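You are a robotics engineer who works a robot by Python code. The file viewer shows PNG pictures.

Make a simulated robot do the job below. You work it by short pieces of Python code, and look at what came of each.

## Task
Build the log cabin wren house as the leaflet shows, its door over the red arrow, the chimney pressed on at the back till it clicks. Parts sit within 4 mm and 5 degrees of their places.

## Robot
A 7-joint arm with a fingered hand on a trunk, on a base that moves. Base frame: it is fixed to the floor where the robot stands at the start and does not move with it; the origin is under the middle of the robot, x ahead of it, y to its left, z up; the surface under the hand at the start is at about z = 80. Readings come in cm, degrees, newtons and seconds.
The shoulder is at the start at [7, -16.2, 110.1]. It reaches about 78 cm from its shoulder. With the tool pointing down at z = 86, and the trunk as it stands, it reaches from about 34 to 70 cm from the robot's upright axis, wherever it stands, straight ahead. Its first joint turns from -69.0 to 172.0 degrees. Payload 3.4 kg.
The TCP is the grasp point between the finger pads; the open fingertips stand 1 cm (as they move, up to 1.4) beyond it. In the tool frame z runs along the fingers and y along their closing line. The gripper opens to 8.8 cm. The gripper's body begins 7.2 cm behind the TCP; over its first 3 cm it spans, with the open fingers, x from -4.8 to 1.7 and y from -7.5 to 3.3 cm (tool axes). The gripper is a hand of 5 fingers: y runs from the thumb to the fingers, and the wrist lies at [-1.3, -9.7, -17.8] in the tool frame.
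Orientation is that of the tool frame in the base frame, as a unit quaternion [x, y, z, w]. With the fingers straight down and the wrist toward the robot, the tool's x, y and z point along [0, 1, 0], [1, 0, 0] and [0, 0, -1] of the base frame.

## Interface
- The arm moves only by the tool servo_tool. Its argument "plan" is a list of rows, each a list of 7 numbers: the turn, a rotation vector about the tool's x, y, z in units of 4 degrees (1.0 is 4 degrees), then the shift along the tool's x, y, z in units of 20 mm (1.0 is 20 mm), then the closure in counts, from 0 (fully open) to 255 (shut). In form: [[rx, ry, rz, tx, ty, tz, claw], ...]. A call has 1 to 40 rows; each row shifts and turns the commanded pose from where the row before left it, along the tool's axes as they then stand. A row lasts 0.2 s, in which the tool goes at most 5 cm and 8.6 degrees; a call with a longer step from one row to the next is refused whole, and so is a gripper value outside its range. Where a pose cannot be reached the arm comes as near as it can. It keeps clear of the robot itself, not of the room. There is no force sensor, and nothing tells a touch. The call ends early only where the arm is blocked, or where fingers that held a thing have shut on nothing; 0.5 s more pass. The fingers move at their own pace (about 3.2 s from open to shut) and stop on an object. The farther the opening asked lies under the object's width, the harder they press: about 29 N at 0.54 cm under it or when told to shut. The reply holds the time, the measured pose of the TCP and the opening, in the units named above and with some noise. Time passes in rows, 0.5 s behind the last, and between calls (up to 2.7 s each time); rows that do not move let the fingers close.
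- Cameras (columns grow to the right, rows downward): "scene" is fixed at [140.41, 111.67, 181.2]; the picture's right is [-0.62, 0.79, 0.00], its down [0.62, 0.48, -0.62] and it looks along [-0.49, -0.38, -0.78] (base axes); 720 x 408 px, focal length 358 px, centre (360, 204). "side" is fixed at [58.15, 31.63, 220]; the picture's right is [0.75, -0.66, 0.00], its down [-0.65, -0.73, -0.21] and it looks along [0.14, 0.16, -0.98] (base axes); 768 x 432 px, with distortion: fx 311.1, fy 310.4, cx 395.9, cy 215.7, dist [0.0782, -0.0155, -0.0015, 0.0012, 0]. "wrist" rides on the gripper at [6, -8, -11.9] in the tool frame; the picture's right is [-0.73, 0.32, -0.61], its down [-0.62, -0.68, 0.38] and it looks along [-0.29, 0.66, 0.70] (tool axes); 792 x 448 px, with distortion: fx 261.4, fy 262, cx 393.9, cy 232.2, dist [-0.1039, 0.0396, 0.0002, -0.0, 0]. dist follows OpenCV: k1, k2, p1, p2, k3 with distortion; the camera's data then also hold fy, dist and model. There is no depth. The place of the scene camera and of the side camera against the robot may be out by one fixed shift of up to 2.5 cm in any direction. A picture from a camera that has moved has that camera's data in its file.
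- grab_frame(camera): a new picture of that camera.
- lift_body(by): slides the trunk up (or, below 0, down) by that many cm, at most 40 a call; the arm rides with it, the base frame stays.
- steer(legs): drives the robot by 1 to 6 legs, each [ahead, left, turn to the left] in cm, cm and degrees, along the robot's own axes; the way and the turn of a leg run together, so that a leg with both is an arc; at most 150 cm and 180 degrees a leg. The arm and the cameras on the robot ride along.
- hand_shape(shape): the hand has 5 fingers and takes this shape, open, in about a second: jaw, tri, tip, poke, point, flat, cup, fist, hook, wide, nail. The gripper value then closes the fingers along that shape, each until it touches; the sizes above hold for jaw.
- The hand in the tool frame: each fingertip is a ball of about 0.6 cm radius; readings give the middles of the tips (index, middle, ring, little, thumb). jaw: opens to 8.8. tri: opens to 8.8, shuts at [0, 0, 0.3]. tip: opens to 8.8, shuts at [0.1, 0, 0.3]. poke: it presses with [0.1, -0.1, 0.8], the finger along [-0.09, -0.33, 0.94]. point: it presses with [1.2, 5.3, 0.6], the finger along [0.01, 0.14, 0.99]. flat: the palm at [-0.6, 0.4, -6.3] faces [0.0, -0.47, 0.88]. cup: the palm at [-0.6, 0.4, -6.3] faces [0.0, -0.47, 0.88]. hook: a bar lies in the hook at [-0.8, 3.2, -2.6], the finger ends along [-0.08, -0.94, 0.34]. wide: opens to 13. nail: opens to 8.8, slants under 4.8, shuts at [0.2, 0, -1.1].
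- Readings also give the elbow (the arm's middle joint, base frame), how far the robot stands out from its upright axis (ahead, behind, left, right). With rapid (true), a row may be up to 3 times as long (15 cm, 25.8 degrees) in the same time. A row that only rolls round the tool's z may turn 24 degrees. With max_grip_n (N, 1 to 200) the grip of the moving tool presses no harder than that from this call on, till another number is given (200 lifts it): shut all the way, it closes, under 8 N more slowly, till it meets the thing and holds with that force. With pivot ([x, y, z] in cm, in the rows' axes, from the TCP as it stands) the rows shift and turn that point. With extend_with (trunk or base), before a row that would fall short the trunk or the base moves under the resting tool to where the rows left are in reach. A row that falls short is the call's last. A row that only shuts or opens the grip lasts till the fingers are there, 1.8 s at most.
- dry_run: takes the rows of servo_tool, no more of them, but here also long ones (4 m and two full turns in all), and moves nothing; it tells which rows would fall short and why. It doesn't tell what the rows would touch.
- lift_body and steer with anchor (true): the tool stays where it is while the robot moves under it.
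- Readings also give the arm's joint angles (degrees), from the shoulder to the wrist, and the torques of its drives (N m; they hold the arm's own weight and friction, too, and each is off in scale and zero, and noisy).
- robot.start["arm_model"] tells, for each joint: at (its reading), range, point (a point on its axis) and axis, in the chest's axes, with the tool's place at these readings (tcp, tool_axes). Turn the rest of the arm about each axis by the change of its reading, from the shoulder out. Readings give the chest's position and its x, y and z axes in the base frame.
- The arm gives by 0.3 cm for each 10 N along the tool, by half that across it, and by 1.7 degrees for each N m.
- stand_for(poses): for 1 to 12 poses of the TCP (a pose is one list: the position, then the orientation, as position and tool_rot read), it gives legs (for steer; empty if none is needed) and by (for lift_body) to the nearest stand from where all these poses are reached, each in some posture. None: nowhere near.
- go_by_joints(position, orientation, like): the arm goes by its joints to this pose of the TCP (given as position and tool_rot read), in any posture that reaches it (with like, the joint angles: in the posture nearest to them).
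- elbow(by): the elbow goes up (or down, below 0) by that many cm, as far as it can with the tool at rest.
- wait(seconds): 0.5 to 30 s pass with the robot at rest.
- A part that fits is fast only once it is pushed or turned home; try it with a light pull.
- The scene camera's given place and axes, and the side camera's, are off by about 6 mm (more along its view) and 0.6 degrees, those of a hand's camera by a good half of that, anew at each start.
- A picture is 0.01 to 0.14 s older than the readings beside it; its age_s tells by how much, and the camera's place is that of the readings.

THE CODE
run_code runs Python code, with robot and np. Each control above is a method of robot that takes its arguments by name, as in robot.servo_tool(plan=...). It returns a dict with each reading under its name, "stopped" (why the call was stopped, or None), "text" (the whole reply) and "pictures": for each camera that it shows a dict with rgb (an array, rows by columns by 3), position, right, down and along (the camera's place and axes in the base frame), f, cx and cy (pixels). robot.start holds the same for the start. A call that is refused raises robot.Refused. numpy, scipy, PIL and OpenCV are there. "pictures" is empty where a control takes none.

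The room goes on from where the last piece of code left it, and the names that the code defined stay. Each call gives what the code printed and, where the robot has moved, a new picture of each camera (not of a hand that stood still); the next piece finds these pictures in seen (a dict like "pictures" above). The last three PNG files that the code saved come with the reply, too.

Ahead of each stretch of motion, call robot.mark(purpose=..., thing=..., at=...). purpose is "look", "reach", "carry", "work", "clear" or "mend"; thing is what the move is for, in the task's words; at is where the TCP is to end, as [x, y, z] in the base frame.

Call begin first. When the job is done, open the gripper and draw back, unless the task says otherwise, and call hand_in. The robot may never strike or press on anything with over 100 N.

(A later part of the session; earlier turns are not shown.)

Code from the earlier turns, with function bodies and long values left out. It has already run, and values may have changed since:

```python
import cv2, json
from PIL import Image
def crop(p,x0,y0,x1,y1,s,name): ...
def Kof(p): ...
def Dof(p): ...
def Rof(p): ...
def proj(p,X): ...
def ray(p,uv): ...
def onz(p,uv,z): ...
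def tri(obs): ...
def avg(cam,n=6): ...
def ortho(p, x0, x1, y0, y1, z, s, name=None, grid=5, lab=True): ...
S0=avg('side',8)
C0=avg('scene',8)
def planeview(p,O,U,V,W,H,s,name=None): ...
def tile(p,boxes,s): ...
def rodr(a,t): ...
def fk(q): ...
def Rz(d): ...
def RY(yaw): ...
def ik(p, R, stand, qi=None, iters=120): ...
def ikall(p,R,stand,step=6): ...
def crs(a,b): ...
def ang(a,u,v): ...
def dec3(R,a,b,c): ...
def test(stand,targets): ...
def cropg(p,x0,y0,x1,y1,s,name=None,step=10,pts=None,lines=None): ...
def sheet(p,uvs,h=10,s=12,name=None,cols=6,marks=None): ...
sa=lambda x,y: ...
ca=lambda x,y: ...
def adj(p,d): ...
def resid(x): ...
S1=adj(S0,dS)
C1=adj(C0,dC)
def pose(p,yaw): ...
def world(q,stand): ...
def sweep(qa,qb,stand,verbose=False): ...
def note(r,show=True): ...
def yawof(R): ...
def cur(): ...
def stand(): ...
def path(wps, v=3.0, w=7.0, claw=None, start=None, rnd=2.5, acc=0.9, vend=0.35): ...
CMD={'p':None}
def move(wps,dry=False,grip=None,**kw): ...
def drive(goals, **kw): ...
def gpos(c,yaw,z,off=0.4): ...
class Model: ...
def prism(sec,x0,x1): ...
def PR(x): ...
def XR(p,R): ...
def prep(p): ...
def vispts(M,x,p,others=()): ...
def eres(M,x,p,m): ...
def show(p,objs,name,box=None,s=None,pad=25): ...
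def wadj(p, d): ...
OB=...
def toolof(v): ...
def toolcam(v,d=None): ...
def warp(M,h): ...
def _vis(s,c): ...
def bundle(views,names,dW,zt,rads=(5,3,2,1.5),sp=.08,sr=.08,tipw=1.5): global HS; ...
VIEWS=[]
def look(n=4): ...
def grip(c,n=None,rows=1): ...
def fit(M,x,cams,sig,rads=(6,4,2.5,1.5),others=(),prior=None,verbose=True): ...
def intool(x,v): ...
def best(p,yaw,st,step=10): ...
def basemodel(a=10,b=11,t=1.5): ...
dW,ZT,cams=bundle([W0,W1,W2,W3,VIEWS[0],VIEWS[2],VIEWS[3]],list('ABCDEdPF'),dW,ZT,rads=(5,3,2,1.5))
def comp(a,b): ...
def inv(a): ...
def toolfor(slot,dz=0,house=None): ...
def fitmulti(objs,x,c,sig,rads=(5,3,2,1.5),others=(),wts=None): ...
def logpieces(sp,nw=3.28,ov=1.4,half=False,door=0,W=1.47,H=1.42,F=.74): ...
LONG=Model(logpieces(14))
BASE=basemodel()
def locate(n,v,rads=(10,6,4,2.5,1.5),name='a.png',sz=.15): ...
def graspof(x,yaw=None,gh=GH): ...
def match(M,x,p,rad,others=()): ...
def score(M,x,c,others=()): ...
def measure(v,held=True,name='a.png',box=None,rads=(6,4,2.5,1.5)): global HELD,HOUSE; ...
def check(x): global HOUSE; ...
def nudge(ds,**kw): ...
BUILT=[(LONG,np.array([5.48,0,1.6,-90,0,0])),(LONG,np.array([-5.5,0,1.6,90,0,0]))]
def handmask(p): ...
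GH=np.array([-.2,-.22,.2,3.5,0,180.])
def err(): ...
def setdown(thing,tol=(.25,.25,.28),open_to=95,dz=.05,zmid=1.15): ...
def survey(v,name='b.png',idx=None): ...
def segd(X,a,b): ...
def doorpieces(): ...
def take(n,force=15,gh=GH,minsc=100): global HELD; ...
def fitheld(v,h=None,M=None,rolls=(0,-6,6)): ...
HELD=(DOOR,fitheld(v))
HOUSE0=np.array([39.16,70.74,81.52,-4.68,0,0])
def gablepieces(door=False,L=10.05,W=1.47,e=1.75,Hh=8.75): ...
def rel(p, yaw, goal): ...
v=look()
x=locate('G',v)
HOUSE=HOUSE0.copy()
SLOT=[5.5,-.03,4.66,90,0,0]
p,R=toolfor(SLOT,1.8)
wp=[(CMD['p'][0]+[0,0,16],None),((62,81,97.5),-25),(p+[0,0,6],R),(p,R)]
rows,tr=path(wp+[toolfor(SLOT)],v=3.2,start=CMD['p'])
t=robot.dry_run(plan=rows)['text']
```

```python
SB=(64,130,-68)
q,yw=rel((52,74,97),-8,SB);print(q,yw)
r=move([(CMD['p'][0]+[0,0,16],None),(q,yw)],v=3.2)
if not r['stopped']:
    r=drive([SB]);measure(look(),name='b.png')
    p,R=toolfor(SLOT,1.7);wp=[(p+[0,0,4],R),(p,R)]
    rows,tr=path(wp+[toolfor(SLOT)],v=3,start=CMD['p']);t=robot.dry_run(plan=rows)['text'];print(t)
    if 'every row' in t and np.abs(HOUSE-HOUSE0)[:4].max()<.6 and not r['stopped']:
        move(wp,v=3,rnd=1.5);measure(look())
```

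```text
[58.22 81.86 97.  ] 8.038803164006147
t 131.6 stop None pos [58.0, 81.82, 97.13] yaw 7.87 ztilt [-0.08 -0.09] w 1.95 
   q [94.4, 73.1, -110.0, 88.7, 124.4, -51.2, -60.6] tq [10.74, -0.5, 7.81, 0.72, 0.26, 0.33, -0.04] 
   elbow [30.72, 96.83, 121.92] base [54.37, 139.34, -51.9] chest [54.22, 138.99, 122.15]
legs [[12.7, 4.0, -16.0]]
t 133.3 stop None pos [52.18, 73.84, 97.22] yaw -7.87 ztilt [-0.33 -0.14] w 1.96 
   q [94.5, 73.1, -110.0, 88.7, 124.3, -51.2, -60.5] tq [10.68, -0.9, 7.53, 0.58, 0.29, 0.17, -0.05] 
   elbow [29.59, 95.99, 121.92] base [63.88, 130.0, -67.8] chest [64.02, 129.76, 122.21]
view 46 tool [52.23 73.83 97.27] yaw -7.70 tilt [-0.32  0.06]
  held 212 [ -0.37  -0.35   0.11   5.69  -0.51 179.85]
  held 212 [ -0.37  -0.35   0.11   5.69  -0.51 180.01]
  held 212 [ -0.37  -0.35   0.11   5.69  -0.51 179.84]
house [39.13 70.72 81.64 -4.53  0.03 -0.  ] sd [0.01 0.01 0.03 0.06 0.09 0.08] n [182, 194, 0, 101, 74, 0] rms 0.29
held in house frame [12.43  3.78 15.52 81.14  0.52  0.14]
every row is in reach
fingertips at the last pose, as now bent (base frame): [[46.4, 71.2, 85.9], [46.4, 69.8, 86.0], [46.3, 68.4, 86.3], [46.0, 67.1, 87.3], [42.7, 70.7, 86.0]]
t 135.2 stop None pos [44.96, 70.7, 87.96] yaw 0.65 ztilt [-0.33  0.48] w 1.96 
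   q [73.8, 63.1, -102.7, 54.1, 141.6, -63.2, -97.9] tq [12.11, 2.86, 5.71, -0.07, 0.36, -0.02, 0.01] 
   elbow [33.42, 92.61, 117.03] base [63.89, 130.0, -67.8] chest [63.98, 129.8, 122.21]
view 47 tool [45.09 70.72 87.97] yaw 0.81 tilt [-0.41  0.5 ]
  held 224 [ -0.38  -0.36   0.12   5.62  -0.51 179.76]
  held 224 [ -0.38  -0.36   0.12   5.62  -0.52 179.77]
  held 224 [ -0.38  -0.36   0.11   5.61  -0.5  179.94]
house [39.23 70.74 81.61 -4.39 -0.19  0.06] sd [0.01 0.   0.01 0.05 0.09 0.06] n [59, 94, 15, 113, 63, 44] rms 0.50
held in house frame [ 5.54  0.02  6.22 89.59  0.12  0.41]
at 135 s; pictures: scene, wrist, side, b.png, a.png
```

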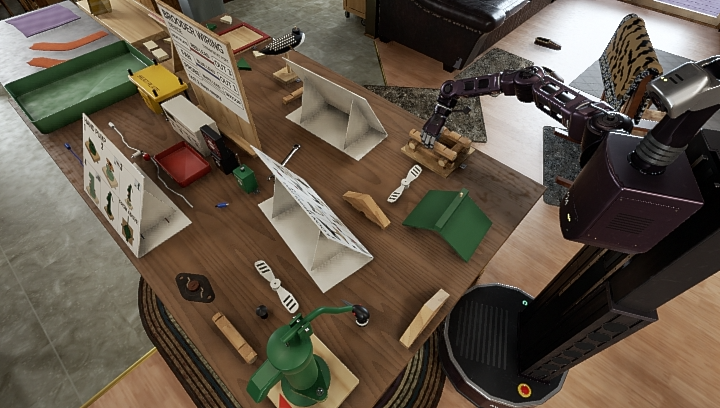

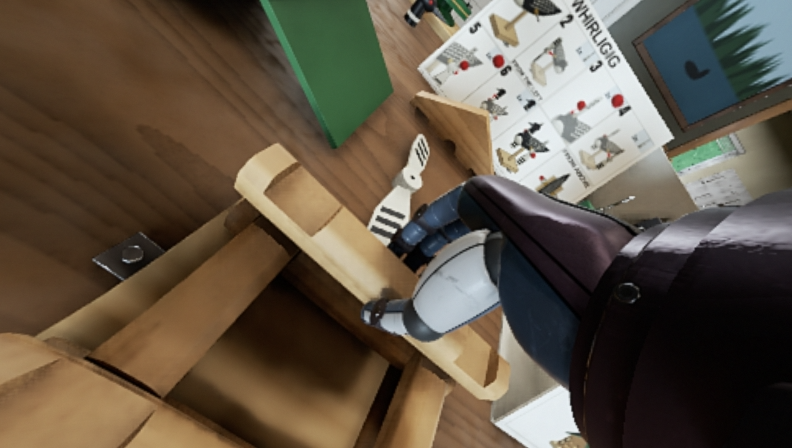

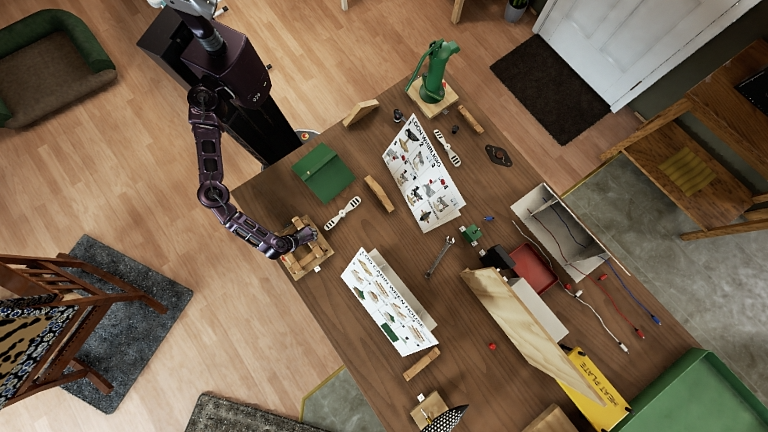

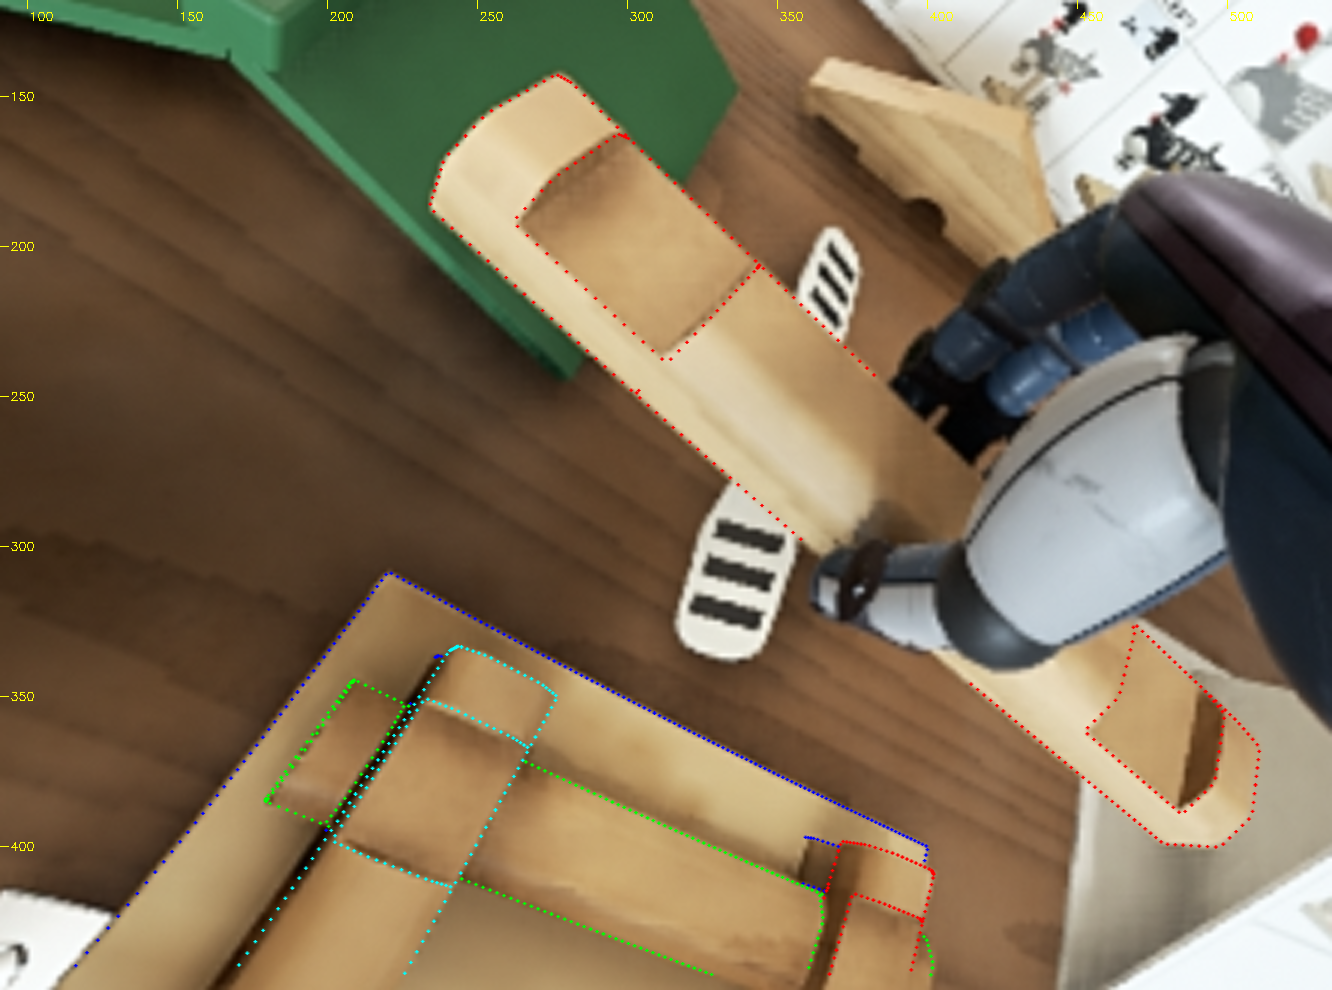

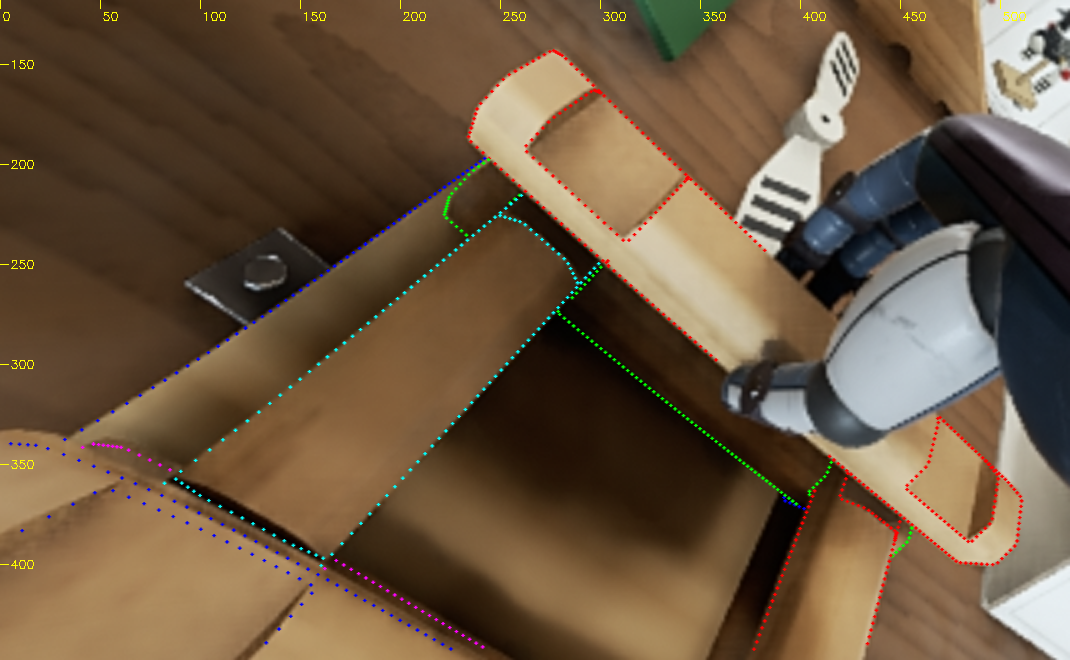

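```python
def measure(v,held=True,name='a.png',box=None,rads=(6,4,2.5,1.5)):
    global HELD,HOUSE
    c=wadj(v,dW);oth=[]
    if held:
        HELD=(HELD[0],fitheld(v))
        oth=[(HELD[0],comp(XR(*toolof(v)),HELD[1]))]
    use=[b for i,b in enumerate(BUILT) if i not in SKIP];sk=[(M,comp(HOUSE,o)) for i,(M,o) in enumerate(BUILT) if i in SKIP]
    HOUSE=fitmulti([(BASE,np.zeros(6))]+use,np.r_[HOUSE[:3],-4.66,0,0],c,[.5,.5,.3,.12,.1,.1],others=oth+sk,rads=rads)
    if held: print('held in house frame',comp(inv(HOUSE),oth[0][1]))
    show(c,oth+[(M,comp(HOUSE,o)) for M,o in [(BASE,np.zeros(6))]+BUILT],name,box=box)
SKIP=[1,4]
measure(VIEWS[-1],name='c.png',box=(180,130,530,448))
x,e=err()
if np.abs(e[:2]).max()<.2: ok=setdown('long log')
```

```text
held 224 [ -0.38  -0.36   0.11   5.6   -0.5  179.94]
  held 224 [ -0.38  -0.36   0.12   5.62  -0.52 179.79]
  held 224 [ -0.38  -0.36   0.12   5.61  -0.51 179.92]
house [39.3  70.74 81.54 -4.67 -0.04  0.06] sd [0.01 0.   0.01 0.05 0.09 0.06] n [57, 106, 120, 68] rms 0.37
held in house frame [ 5.45  0.04  6.31 89.88  0.1   0.43]
t 136.6 stop None pos [44.96, 70.57, 86.56] yaw 1.13 ztilt [0.48 0.49] w 1.96 
   q [70.5, 60.8, -101.2, 49.5, 143.7, -64.3, -101.6] tq [11.68, 2.85, 5.83, -0.8, 0.47, -0.16, -0.08] 
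   elbow [34.45, 92.55, 115.86] base [63.89, 130.0, -67.8] chest [64.07, 129.86, 122.25]
view 48 tool [44.98 70.54 86.36] yaw 1.32 tilt [0.39 0.62]
  held 184 [ -0.37  -0.35   0.12   5.7   -0.7  179.19]
  held 184 [ -0.38  -0.35   0.11   5.66  -0.69 179.71]
  held 184 [ -0.38  -0.35   0.11   5.64  -0.68 179.91]
house [39.16 70.66 81.48 -4.69  0.03  0.12] sd [0.01 0.   0.01 0.05 0.09 0.06] n [52, 79, 118, 58] rms 0.37
held in house frame [ 5.5  -0.04  4.76 90.32  0.17 -1.18]
t 137.8 stop None pos [44.95, 70.57, 86.58] yaw 1.13 ztilt [0.48 0.65] w 5.55 
   q [70.6, 60.8, -101.2, 49.6, 143.6, -64.3, -101.5] tq [11.54, 3.03, 5.05, -0.55, 0.38, -0.16, -0.11] 
   elbow [34.27, 92.55, 115.82] base [63.89, 130.0, -67.8] chest [64.07, 129.86, 122.25]
   tips [[0.55, 3.39, 0.4], [-0.87, 3.28, 0.34], [-2.3, 3.45, 0.05], [-3.65, 3.49, -0.96], [-0.01, -3.51, 0.25]]
view 49 tool [44.97 70.54 86.38] yaw 1.31 tilt [0.38 0.62]
fit [44.61 70.18 86.14 85.56  0.09  0.17] sd [0.01 0.01 0.02 0.11 0.14 0.57] n [256] rms 0.33
house [39.18 70.65 81.5  -4.55  0.13  0.06] sd [0.01 0.   0.01 0.05 0.07 0.06] n [55, 51, 34, 125, 56, 53] rms 0.41
placed at [ 5.45 -0.03  4.65 90.11  0.15  0.04]
at 138 s; pictures: scene, wrist, side, c.png, a.png
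```

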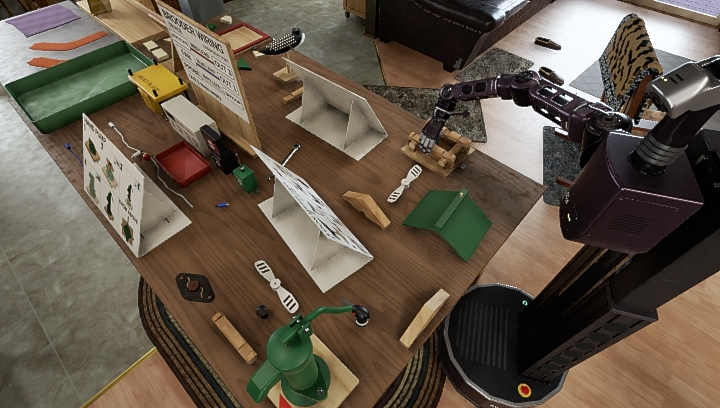

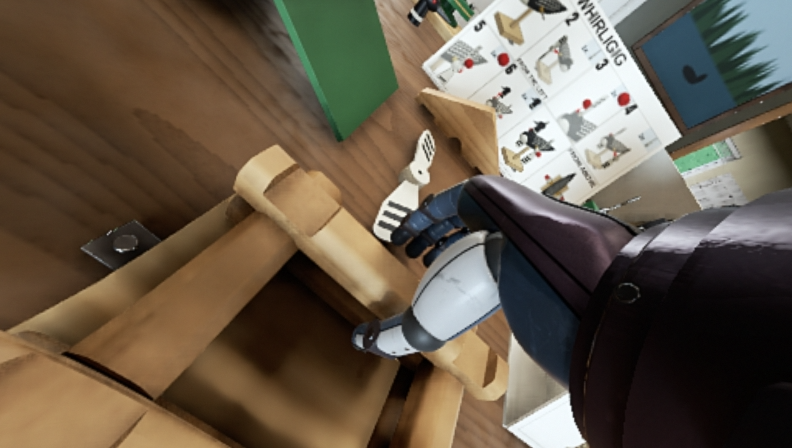

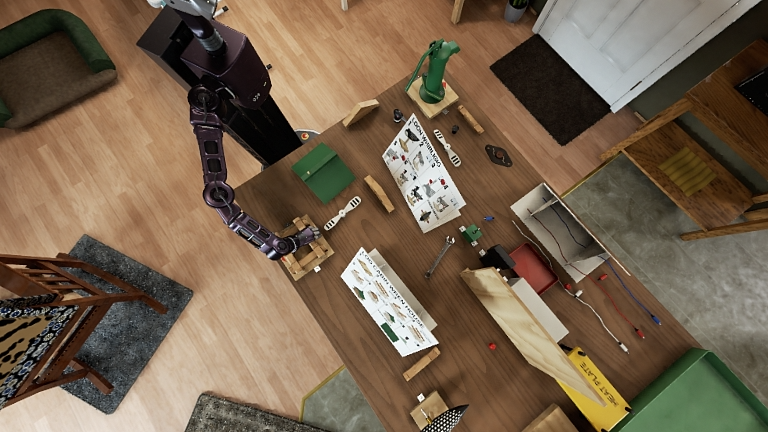

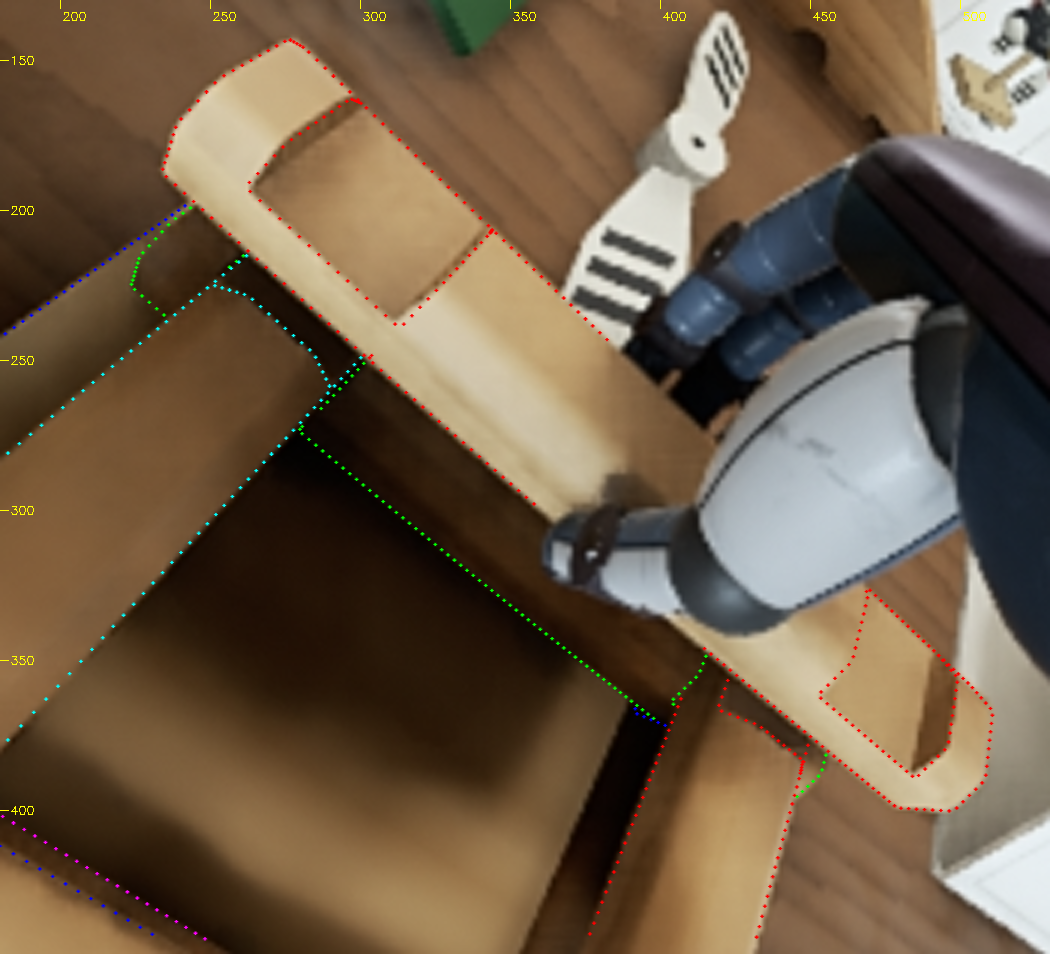

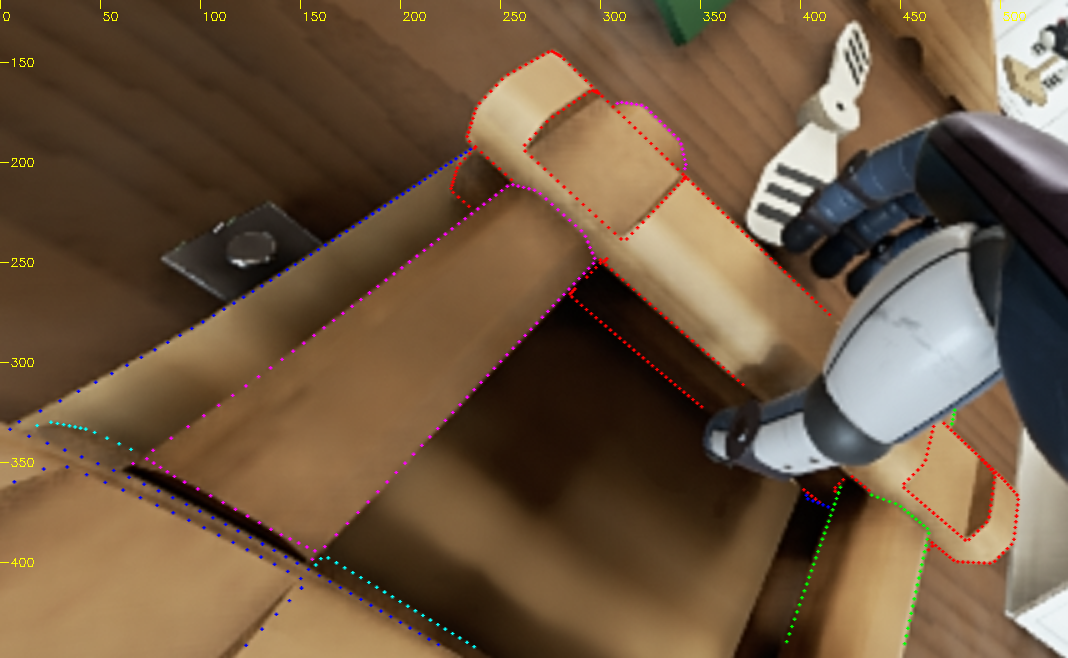

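```python
Image.fromarray(np.hstack([cropg(S0,380,20,510,150,7),cropg(C0,235,278,365,408,7)])).save('a.png')
Image.fromarray(np.vstack([cv2.resize(VIEWS[i]['rgb'][:200,200:600],None,fx=3.5,fy=3.5,interpolation=cv2.INTER_CUBIC) for i in (7,3)])).save('b.png')
ortho(S1,100,290,-40,260,0,5,'c.png',20);
```

```text
at 138 s; pictures: a.png, b.png, c.png
```

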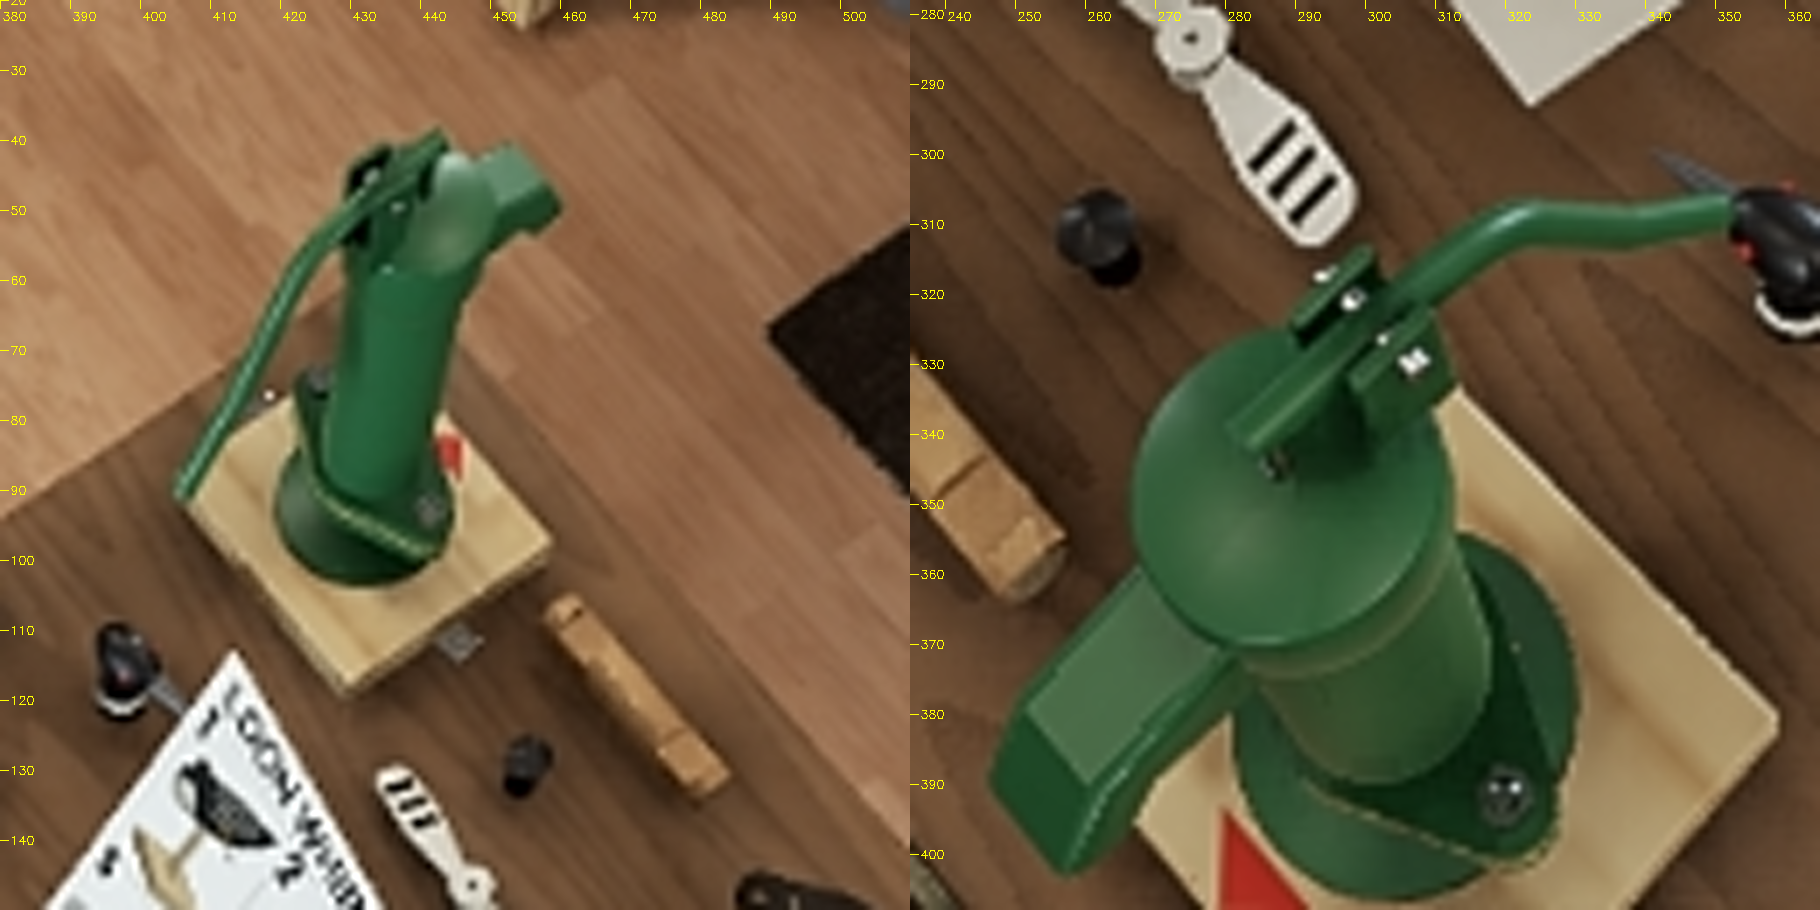

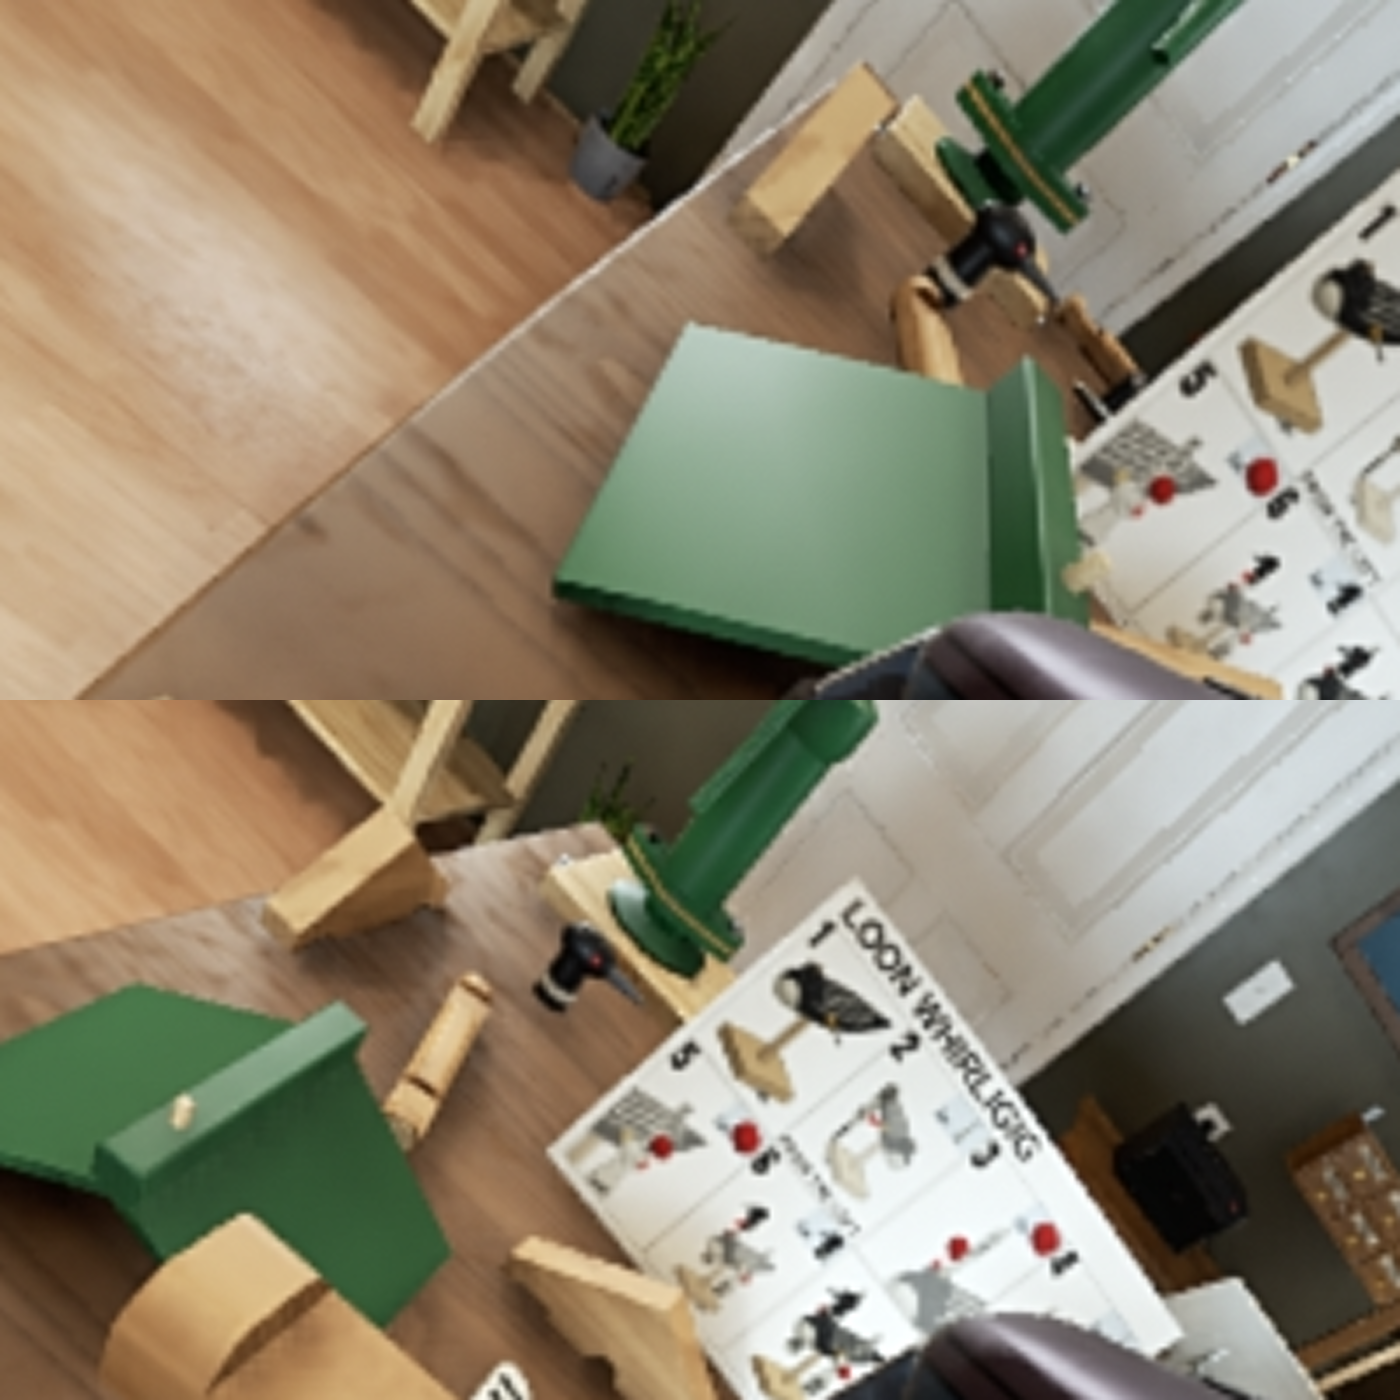

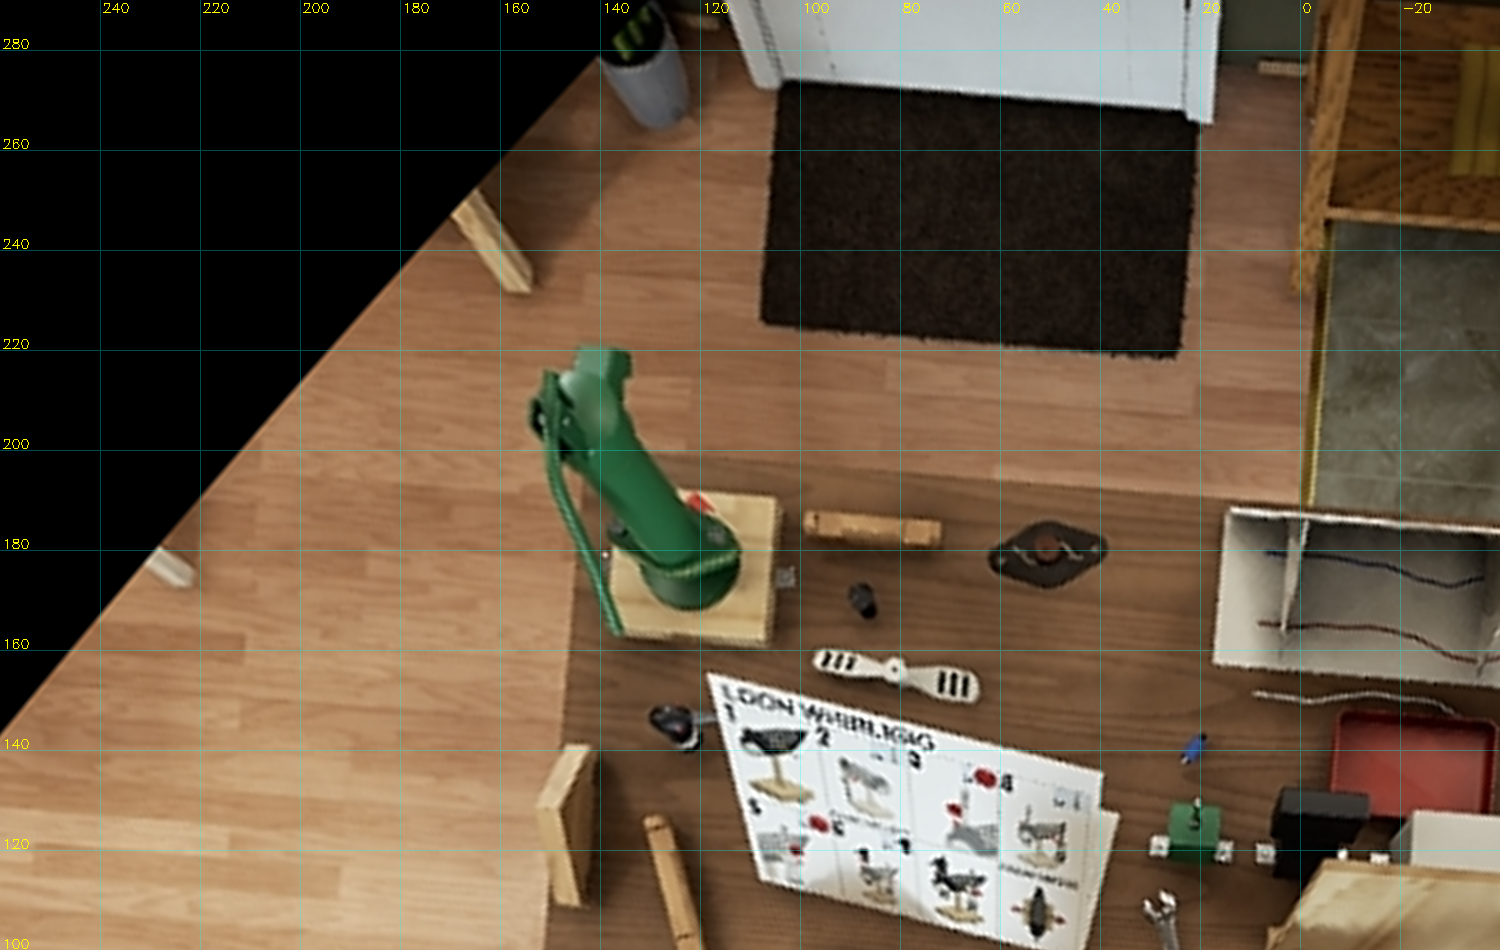

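```python
sp=tri([(S1,(460,50)),(C1,(246.5,389))]);tp=tri([(S1,(442,39)),(C1,(282,341))]);hd=tri([(S1,(406,91)),(C1,(353,308))]);print(sp,tp,hd)
ch=tri([(S1,(455.3,128.3)),(C1,(261.5,310.5))]);print('chimney top',ch,onz(C1,(264,315),80.15),onz(S1,(454,131.5),80.15))
def seg(a,b,n=20): return np.linspace(a,b,n)
def quad(a,b,c,d,n=15): return np.vstack([seg(p,q,n) for p,q in zip(seg(a,d,n),seg(b,c,n))])
OBST={'pump':(np.vstack([seg((133,88.5,82),(133,88.5,114)),seg((133,88.5,106),(139.5,88,105)),seg((127,89,114),(119,90,97))]),5.),
 'leaf2':(quad((94,79.5,80),(84,38.5,80),(98.5,35.5,106.2),(108.5,76.5,106.2)),.3),
 'leaf1':(quad((43.7,49.3,80),(42.5,7.4,80),(57.6,7,106.5),(58.9,49,106.5)),.3),
 'leaf3':(quad((140,20,80),(137,-22,80),(122,-21,106.5),(125,21,106.5)),.3),
 'roof':(seg((58.5,91.3,90),(77.3,91.5,90)),2.),'gab2':(seg((97,103,86),(103,103,86)),2.5),'house':(quad((31,81,87),(30,61,87),(47,60,87),(48,80,87)),1.5),
 'loon':(np.vstack([seg((28,-14,99),(46,-15.5,98)),seg((38,-7,96),(38,-22,96))]),4.)}
LEGS=np.array([(36,105),(139.5,97.)])
def bodypts(q,st,held=None):
    P,Q,W=world(q,st);Rc=Rz(st[2]);o=np.array([st[0],st[1],st[3]])
    B=[(seg(W[1],W[3],8),6.),(seg(W[3],W[5],8),4.5),(seg(W[5],P+Q@[-1.3,0,-5],5),4.2),((P+Q@[6.5,-9,-13])[None],2.5),(np.array([[0,-4,0],[.5,4,0],[-3.5,4,-.5]])@Q.T+P,1.),
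       (np.array([[8,y,z] for y in (-5,5) for z in (-12,0)])@Rc.T+o,7.)]
    if held: t,R=PR(held[1]);B.append(((np.vstack(held[0].V)@R.T+t)@Q.T+P,0.))
    return B
def clear(B):
    return {n:min(np.linalg.norm(p[:,None]-O[None],axis=2).min()-r-ro for p,r in B) for n,(O,ro) in OBST.items()}
def simdrive(q,goals,held=None,st=None):
    x,y,h,z=st or stand();m={};tr=[]
    for X,Y,H in goals:
        d=Rz(-h)[:2,:2]@[X-x,Y-y];t=(H-h+180)%360-180;a=np.radians(t)+1e-6
        Vf=lambda a:np.array([[np.sin(a),-(1-np.cos(a))],[1-np.cos(a),np.sin(a)]])/a
        d=np.linalg.solve(Vf(a),d)
        for u in np.linspace(.05,1,20):
            xy=np.array([x,y])+Rz(h)[:2,:2]@Vf(a*u)@d*u;s=(xy[0],xy[1],h+t*u,z);c=clear(bodypts(q,s,held));c['leg']=np.linalg.norm(LEGS-xy,axis=1).min()-27-4;tr.append(xy)
            for n in c: m[n]=min(m.get(n,99),c[n])
        x,y,h=X,Y,H
    print({n:round(float(a),1) for n,a in m.items() if a<25},'extent',np.min(tr,0).round(),np.max(tr,0).round())
SF=(184,48,178)
for n,p,y in [('H',(137.3,65,81.8),178.4),('Hup',(139,65,100),178.4),('chim',(127.7,65,83),180),('chimup',(128,65,100),180)]:
    for a in ikall(p,RY(y),SF+(122,),15):
        if a[2][5]<0 and 85<a[1]<125: print(n,a[1],round(a[0]),a[2].round(0),a[3].round(0),{k:round(float(c),1) for k,c in clear(bodypts(a[2],SF+(122,))).items() if c<25})
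q,yw=rel((139,63,100),178.4,SF);print(q,yw);qq=best(q,yw,stand(),6)[2];print(qq)
ROUTE=[(135,153,-90),(196,100,-175),SF]
simdrive(qq,ROUTE)
```

```text
(array([143.3 ,  85.27, 103.93]), array([0.16, 0.16])) (array([133.81,  88.09, 114.61]), array([0.39, 0.39])) (array([116.56,  89.36,  98.08]), array([0.24, 0.24]))
chimney top (array([128.14,  66.25,  83.58]), array([0.1, 0.1])) [[128.2   66.12  80.15]] [[128.2   66.4   80.15]]
H 90 20 [ 53.  49. -89. 109.  19. -61.  79.] [161.  87. 109.] {'pump': 8.9}
H 105 24 [  70.   47. -111.  109.   19.  -57.   94.] [157.  86. 113.] {'pump': 7.7}
H 120 16 [  83.   42. -131.  109.   18.  -52.  109.] [154.  84. 117.] {'pump': 7.6}
Hup 90 3 [ 81.  58. -90. 131.  46. -78.  77.] [160.  90. 119.] {'pump': 12.5}
Hup 105 13 [ 104.   55. -117.  131.   47.  -67.   88.] [159.  89. 125.] {'pump': 12.5}
Hup 120 10 [ 120.   48. -137.  131.   46.  -57.   99.] [158.  87. 131.] {'pump': 12.5}
Hup 120 6 [-60. 132.  43. 131.  46. -57.  99.] [158.  87. 131.] {'pump': 12.5}
chim 90 30 [ 62.  40. -90.  87.  33. -51.  66.] [156.  83. 110.] {'pump': 5.4, 'leaf2': 22.8}
chim 105 37 [  74.   38. -109.   87.   35.  -44.   78.] [154.  82. 114.] {'pump': 5.4, 'leaf2': 22.8}
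chim 120 20 [  84.   34. -127.   87.   35.  -38.   92.] [152.  81. 118.] {'pump': 6.3, 'leaf2': 22.8}
chimup 90 14 [ 84.  47. -90. 103.  53. -67.  62.] [155.  86. 120.] {'pump': 9.6, 'leaf2': 16.6}
chimup 105 25 [  99.   45. -111.  103.   57.  -56.   70.] [155.  85. 125.] {'pump': 10.3, 'leaf2': 16.6}
chimup 120 17 [ 112.   39. -130.  103.   60.  -46.   78.] [154.  83. 130.] {'pump': 11.5, 'leaf2': 16.6}
[ 68.84  82.67 100.  ] -67.39749575524641
[ 105.51   50.15 -119.47  130.77   46.56  -67.48   93.09]
{'pump': -3.7, 'leaf2': 16.9, 'roof': 7.0, 'gab2': 10.5, 'house': 22.8, 'leg': 10.2} extent [67. 48.] [196. 153.]
at 138 s; pictures: none, as the robot has not moved
```

```python
SF=(185,45,178)
q,yw=rel((141,58,100),178.4,SF);print(q,yw);b=best(q,yw,stand(),6);qq=b[2];print(b)
for ROUTE in [[(140,158,-90),(204,105,-175),SF],[(150,155,-60),(202,100,-140),SF],[(150,152,-50),(198,100,-120),SF],[(155,155,-70),(203,85,-150),SF],[(160,155,-68),(200,70,-150),SF]]:
    simdrive(qq,ROUTE)
```

```text
[ 70.25  84.4  100.  ] -67.39749575524641
(np.float64(11.133231763909833), np.int64(114), array([ 110.67,   44.09, -125.85,  132.87,   46.08,  -66.74,  101.81]), array([ 42.04,  88.69, 129.12]))
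{'pump': 2.0, 'leaf2': 18.5, 'roof': 7.0, 'gab2': 10.8, 'house': 24.3, 'leg': 10.5} extent [68. 45.] [204. 158.]
{'pump': -3.5, 'leaf2': 9.0, 'roof': 7.1, 'gab2': 12.0, 'leg': 10.5} extent [68. 45.] [202. 155.]
{'pump': -5.0, 'leaf2': 6.4, 'roof': 7.4, 'gab2': 13.4, 'leg': 10.2} extent [69. 45.] [201. 152.]
{'pump': -1.3, 'leaf2': 10.8, 'roof': 7.0, 'gab2': 11.3, 'leg': 10.8} extent [69. 45.] [203. 155.]
{'pump': -2.5, 'leaf2': 9.9, 'roof': 7.1, 'gab2': 11.8, 'leg': 11.0} extent [69. 45.] [203. 155.]
at 138 s; pictures: none, as the robot has not moved
```

```python
for ROUTE in [[(135,163,-95),(206,95,-185),SF],[(130,160,-115),(200,105,-200),SF],[(125,160,-120),(195,115,-205),(200,60,-190),SF],[(130,162,-105),(206,85,-190),SF]]:
    simdrive(qq,ROUTE)
```

```text
{'pump': 2.8, 'leaf2': 22.2, 'roof': 7.1, 'gab2': 10.5, 'house': 23.8, 'leg': 10.4} extent [67. 45.] [206. 163.]
{'pump': -2.3, 'roof': 7.0, 'gab2': 15.1, 'house': 22.6, 'leg': 10.2} extent [67. 45.] [200. 160.]
{'pump': 8.7, 'roof': 7.0, 'gab2': 19.5, 'house': 22.1, 'leg': 10.0} extent [66. 45.] [200. 161.]
{'pump': 4.1, 'roof': 7.1, 'gab2': 12.1, 'house': 23.1, 'leg': 10.2} extent [67. 45.] [206. 162.]
at 138 s; pictures: none, as the robot has not moved
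```

```python
ROUTE=[(160,160,-90),(204,70,-182),SF]
simdrive(qq,ROUTE)
simdrive(qq,[(165,162,-100),(203,68,-182),SF])
simdrive(qq,[(110,155,-85),(165,157,-90),(203,68,-182),SF])
```

```text
{'pump': 7.3, 'leaf2': 16.9, 'roof': 7.1, 'gab2': 10.6, 'leg': 11.4} extent [69. 45.] [208. 160.]
{'pump': 9.1, 'leaf2': 19.8, 'roof': 7.0, 'gab2': 10.6, 'house': 24.8, 'leg': 11.8} extent [69. 45.] [207. 162.]
{'pump': 9.1, 'leaf2': 21.5, 'roof': 7.0, 'gab2': 10.5, 'house': 23.3, 'leg': 9.1} extent [66. 45.] [208. 157.]
at 138 s; pictures: none, as the robot has not moved
```

```python
robot.mark(purpose='reach',thing='short log',at=[137.3,65,81.8])
r=move([(CMD['p'][0]+[0,0,8],None),((52,76,100),-15),(q,yw)],v=3.5,rnd=2.5)
OUT=[(165,162,-100),(203,68,-182)]
if not r['stopped']:
    VR=look()
    simdrive(np.array(r['joint angles']),OUT+[SF])
    r=drive(OUT[:1])
if not r['stopped']: r=drive(OUT[1:]+[SF])
v=look();x=locate('H',v)
```

```text
t 141.5 stop None pos [70.32, 84.43, 100.09] yaw -67.74 ztilt [ 0.16 -0.2 ] w 5.59 
   q [86.2, 50.3, -96.8, 133.2, 44.0, -81.7, 87.9] tq [12.09, 0.7, 6.85, 0.64, -0.58, 0.13, -0.09] 
   elbow [39.9, 89.04, 120.58] base [63.88, 130.0, -67.8] chest [64.08, 129.96, 122.54]
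view 50 tool [70.41 84.36 99.95] yaw -67.59 tilt [ 0.12 -0.2 ]
{'pump': 9.1, 'leaf2': 20.0, 'roof': 7.2, 'gab2': 10.7, 'house': 25.0, 'leg': 11.9} extent [69. 45.] [207. 162.]
legs [[-21.4, 105.1, -32.2]]
t 147.1 stop None pos [146.71, 120.38, 100.11] yaw -99.76 ztilt [ 0.08 -0.35] w 5.59 
   q [87.7, 50.3, -98.9, 133.2, 44.0, -80.7, 88.7] tq [11.8, -0.1, 6.66, 1.06, -0.67, -0.05, -0.01] 
   elbow [123.16, 140.58, 121.05] base [165.87, 162.41, -99.9] chest [165.53, 162.2, 122.61]
legs [[32.9, 105.6, -82.0], [17.2, 23.6, 0.0]]
t 154.3 stop None pos [141.7, 56.52, 100.05] yaw 178.38 ztilt [-0.24  0.25] w 5.59 
   q [87.8, 50.4, -98.9, 133.5, 44.0, -80.9, 88.8] tq [12.21, 0.67, 6.59, 1.47, -0.72, -0.11, -0.02] 
   elbow [158.21, 83.08, 121.21] base [185.66, 43.5, 178.0] chest [185.44, 43.53, 122.62]
view 51 tool [141.77  56.46  99.91] yaw 178.39 tilt [-0.05  0.13]
fit [137.89  65.07  81.43  85.8   -0.     0.  ] sd [0.05 0.04 0.1  0.41 0.05 0.05] n [186] rms 0.28
in tool [  -8.45    4.11   18.5  -177.41   -0.12  179.95]
at 154 s; pictures: scene, wrist, side, a.png
```

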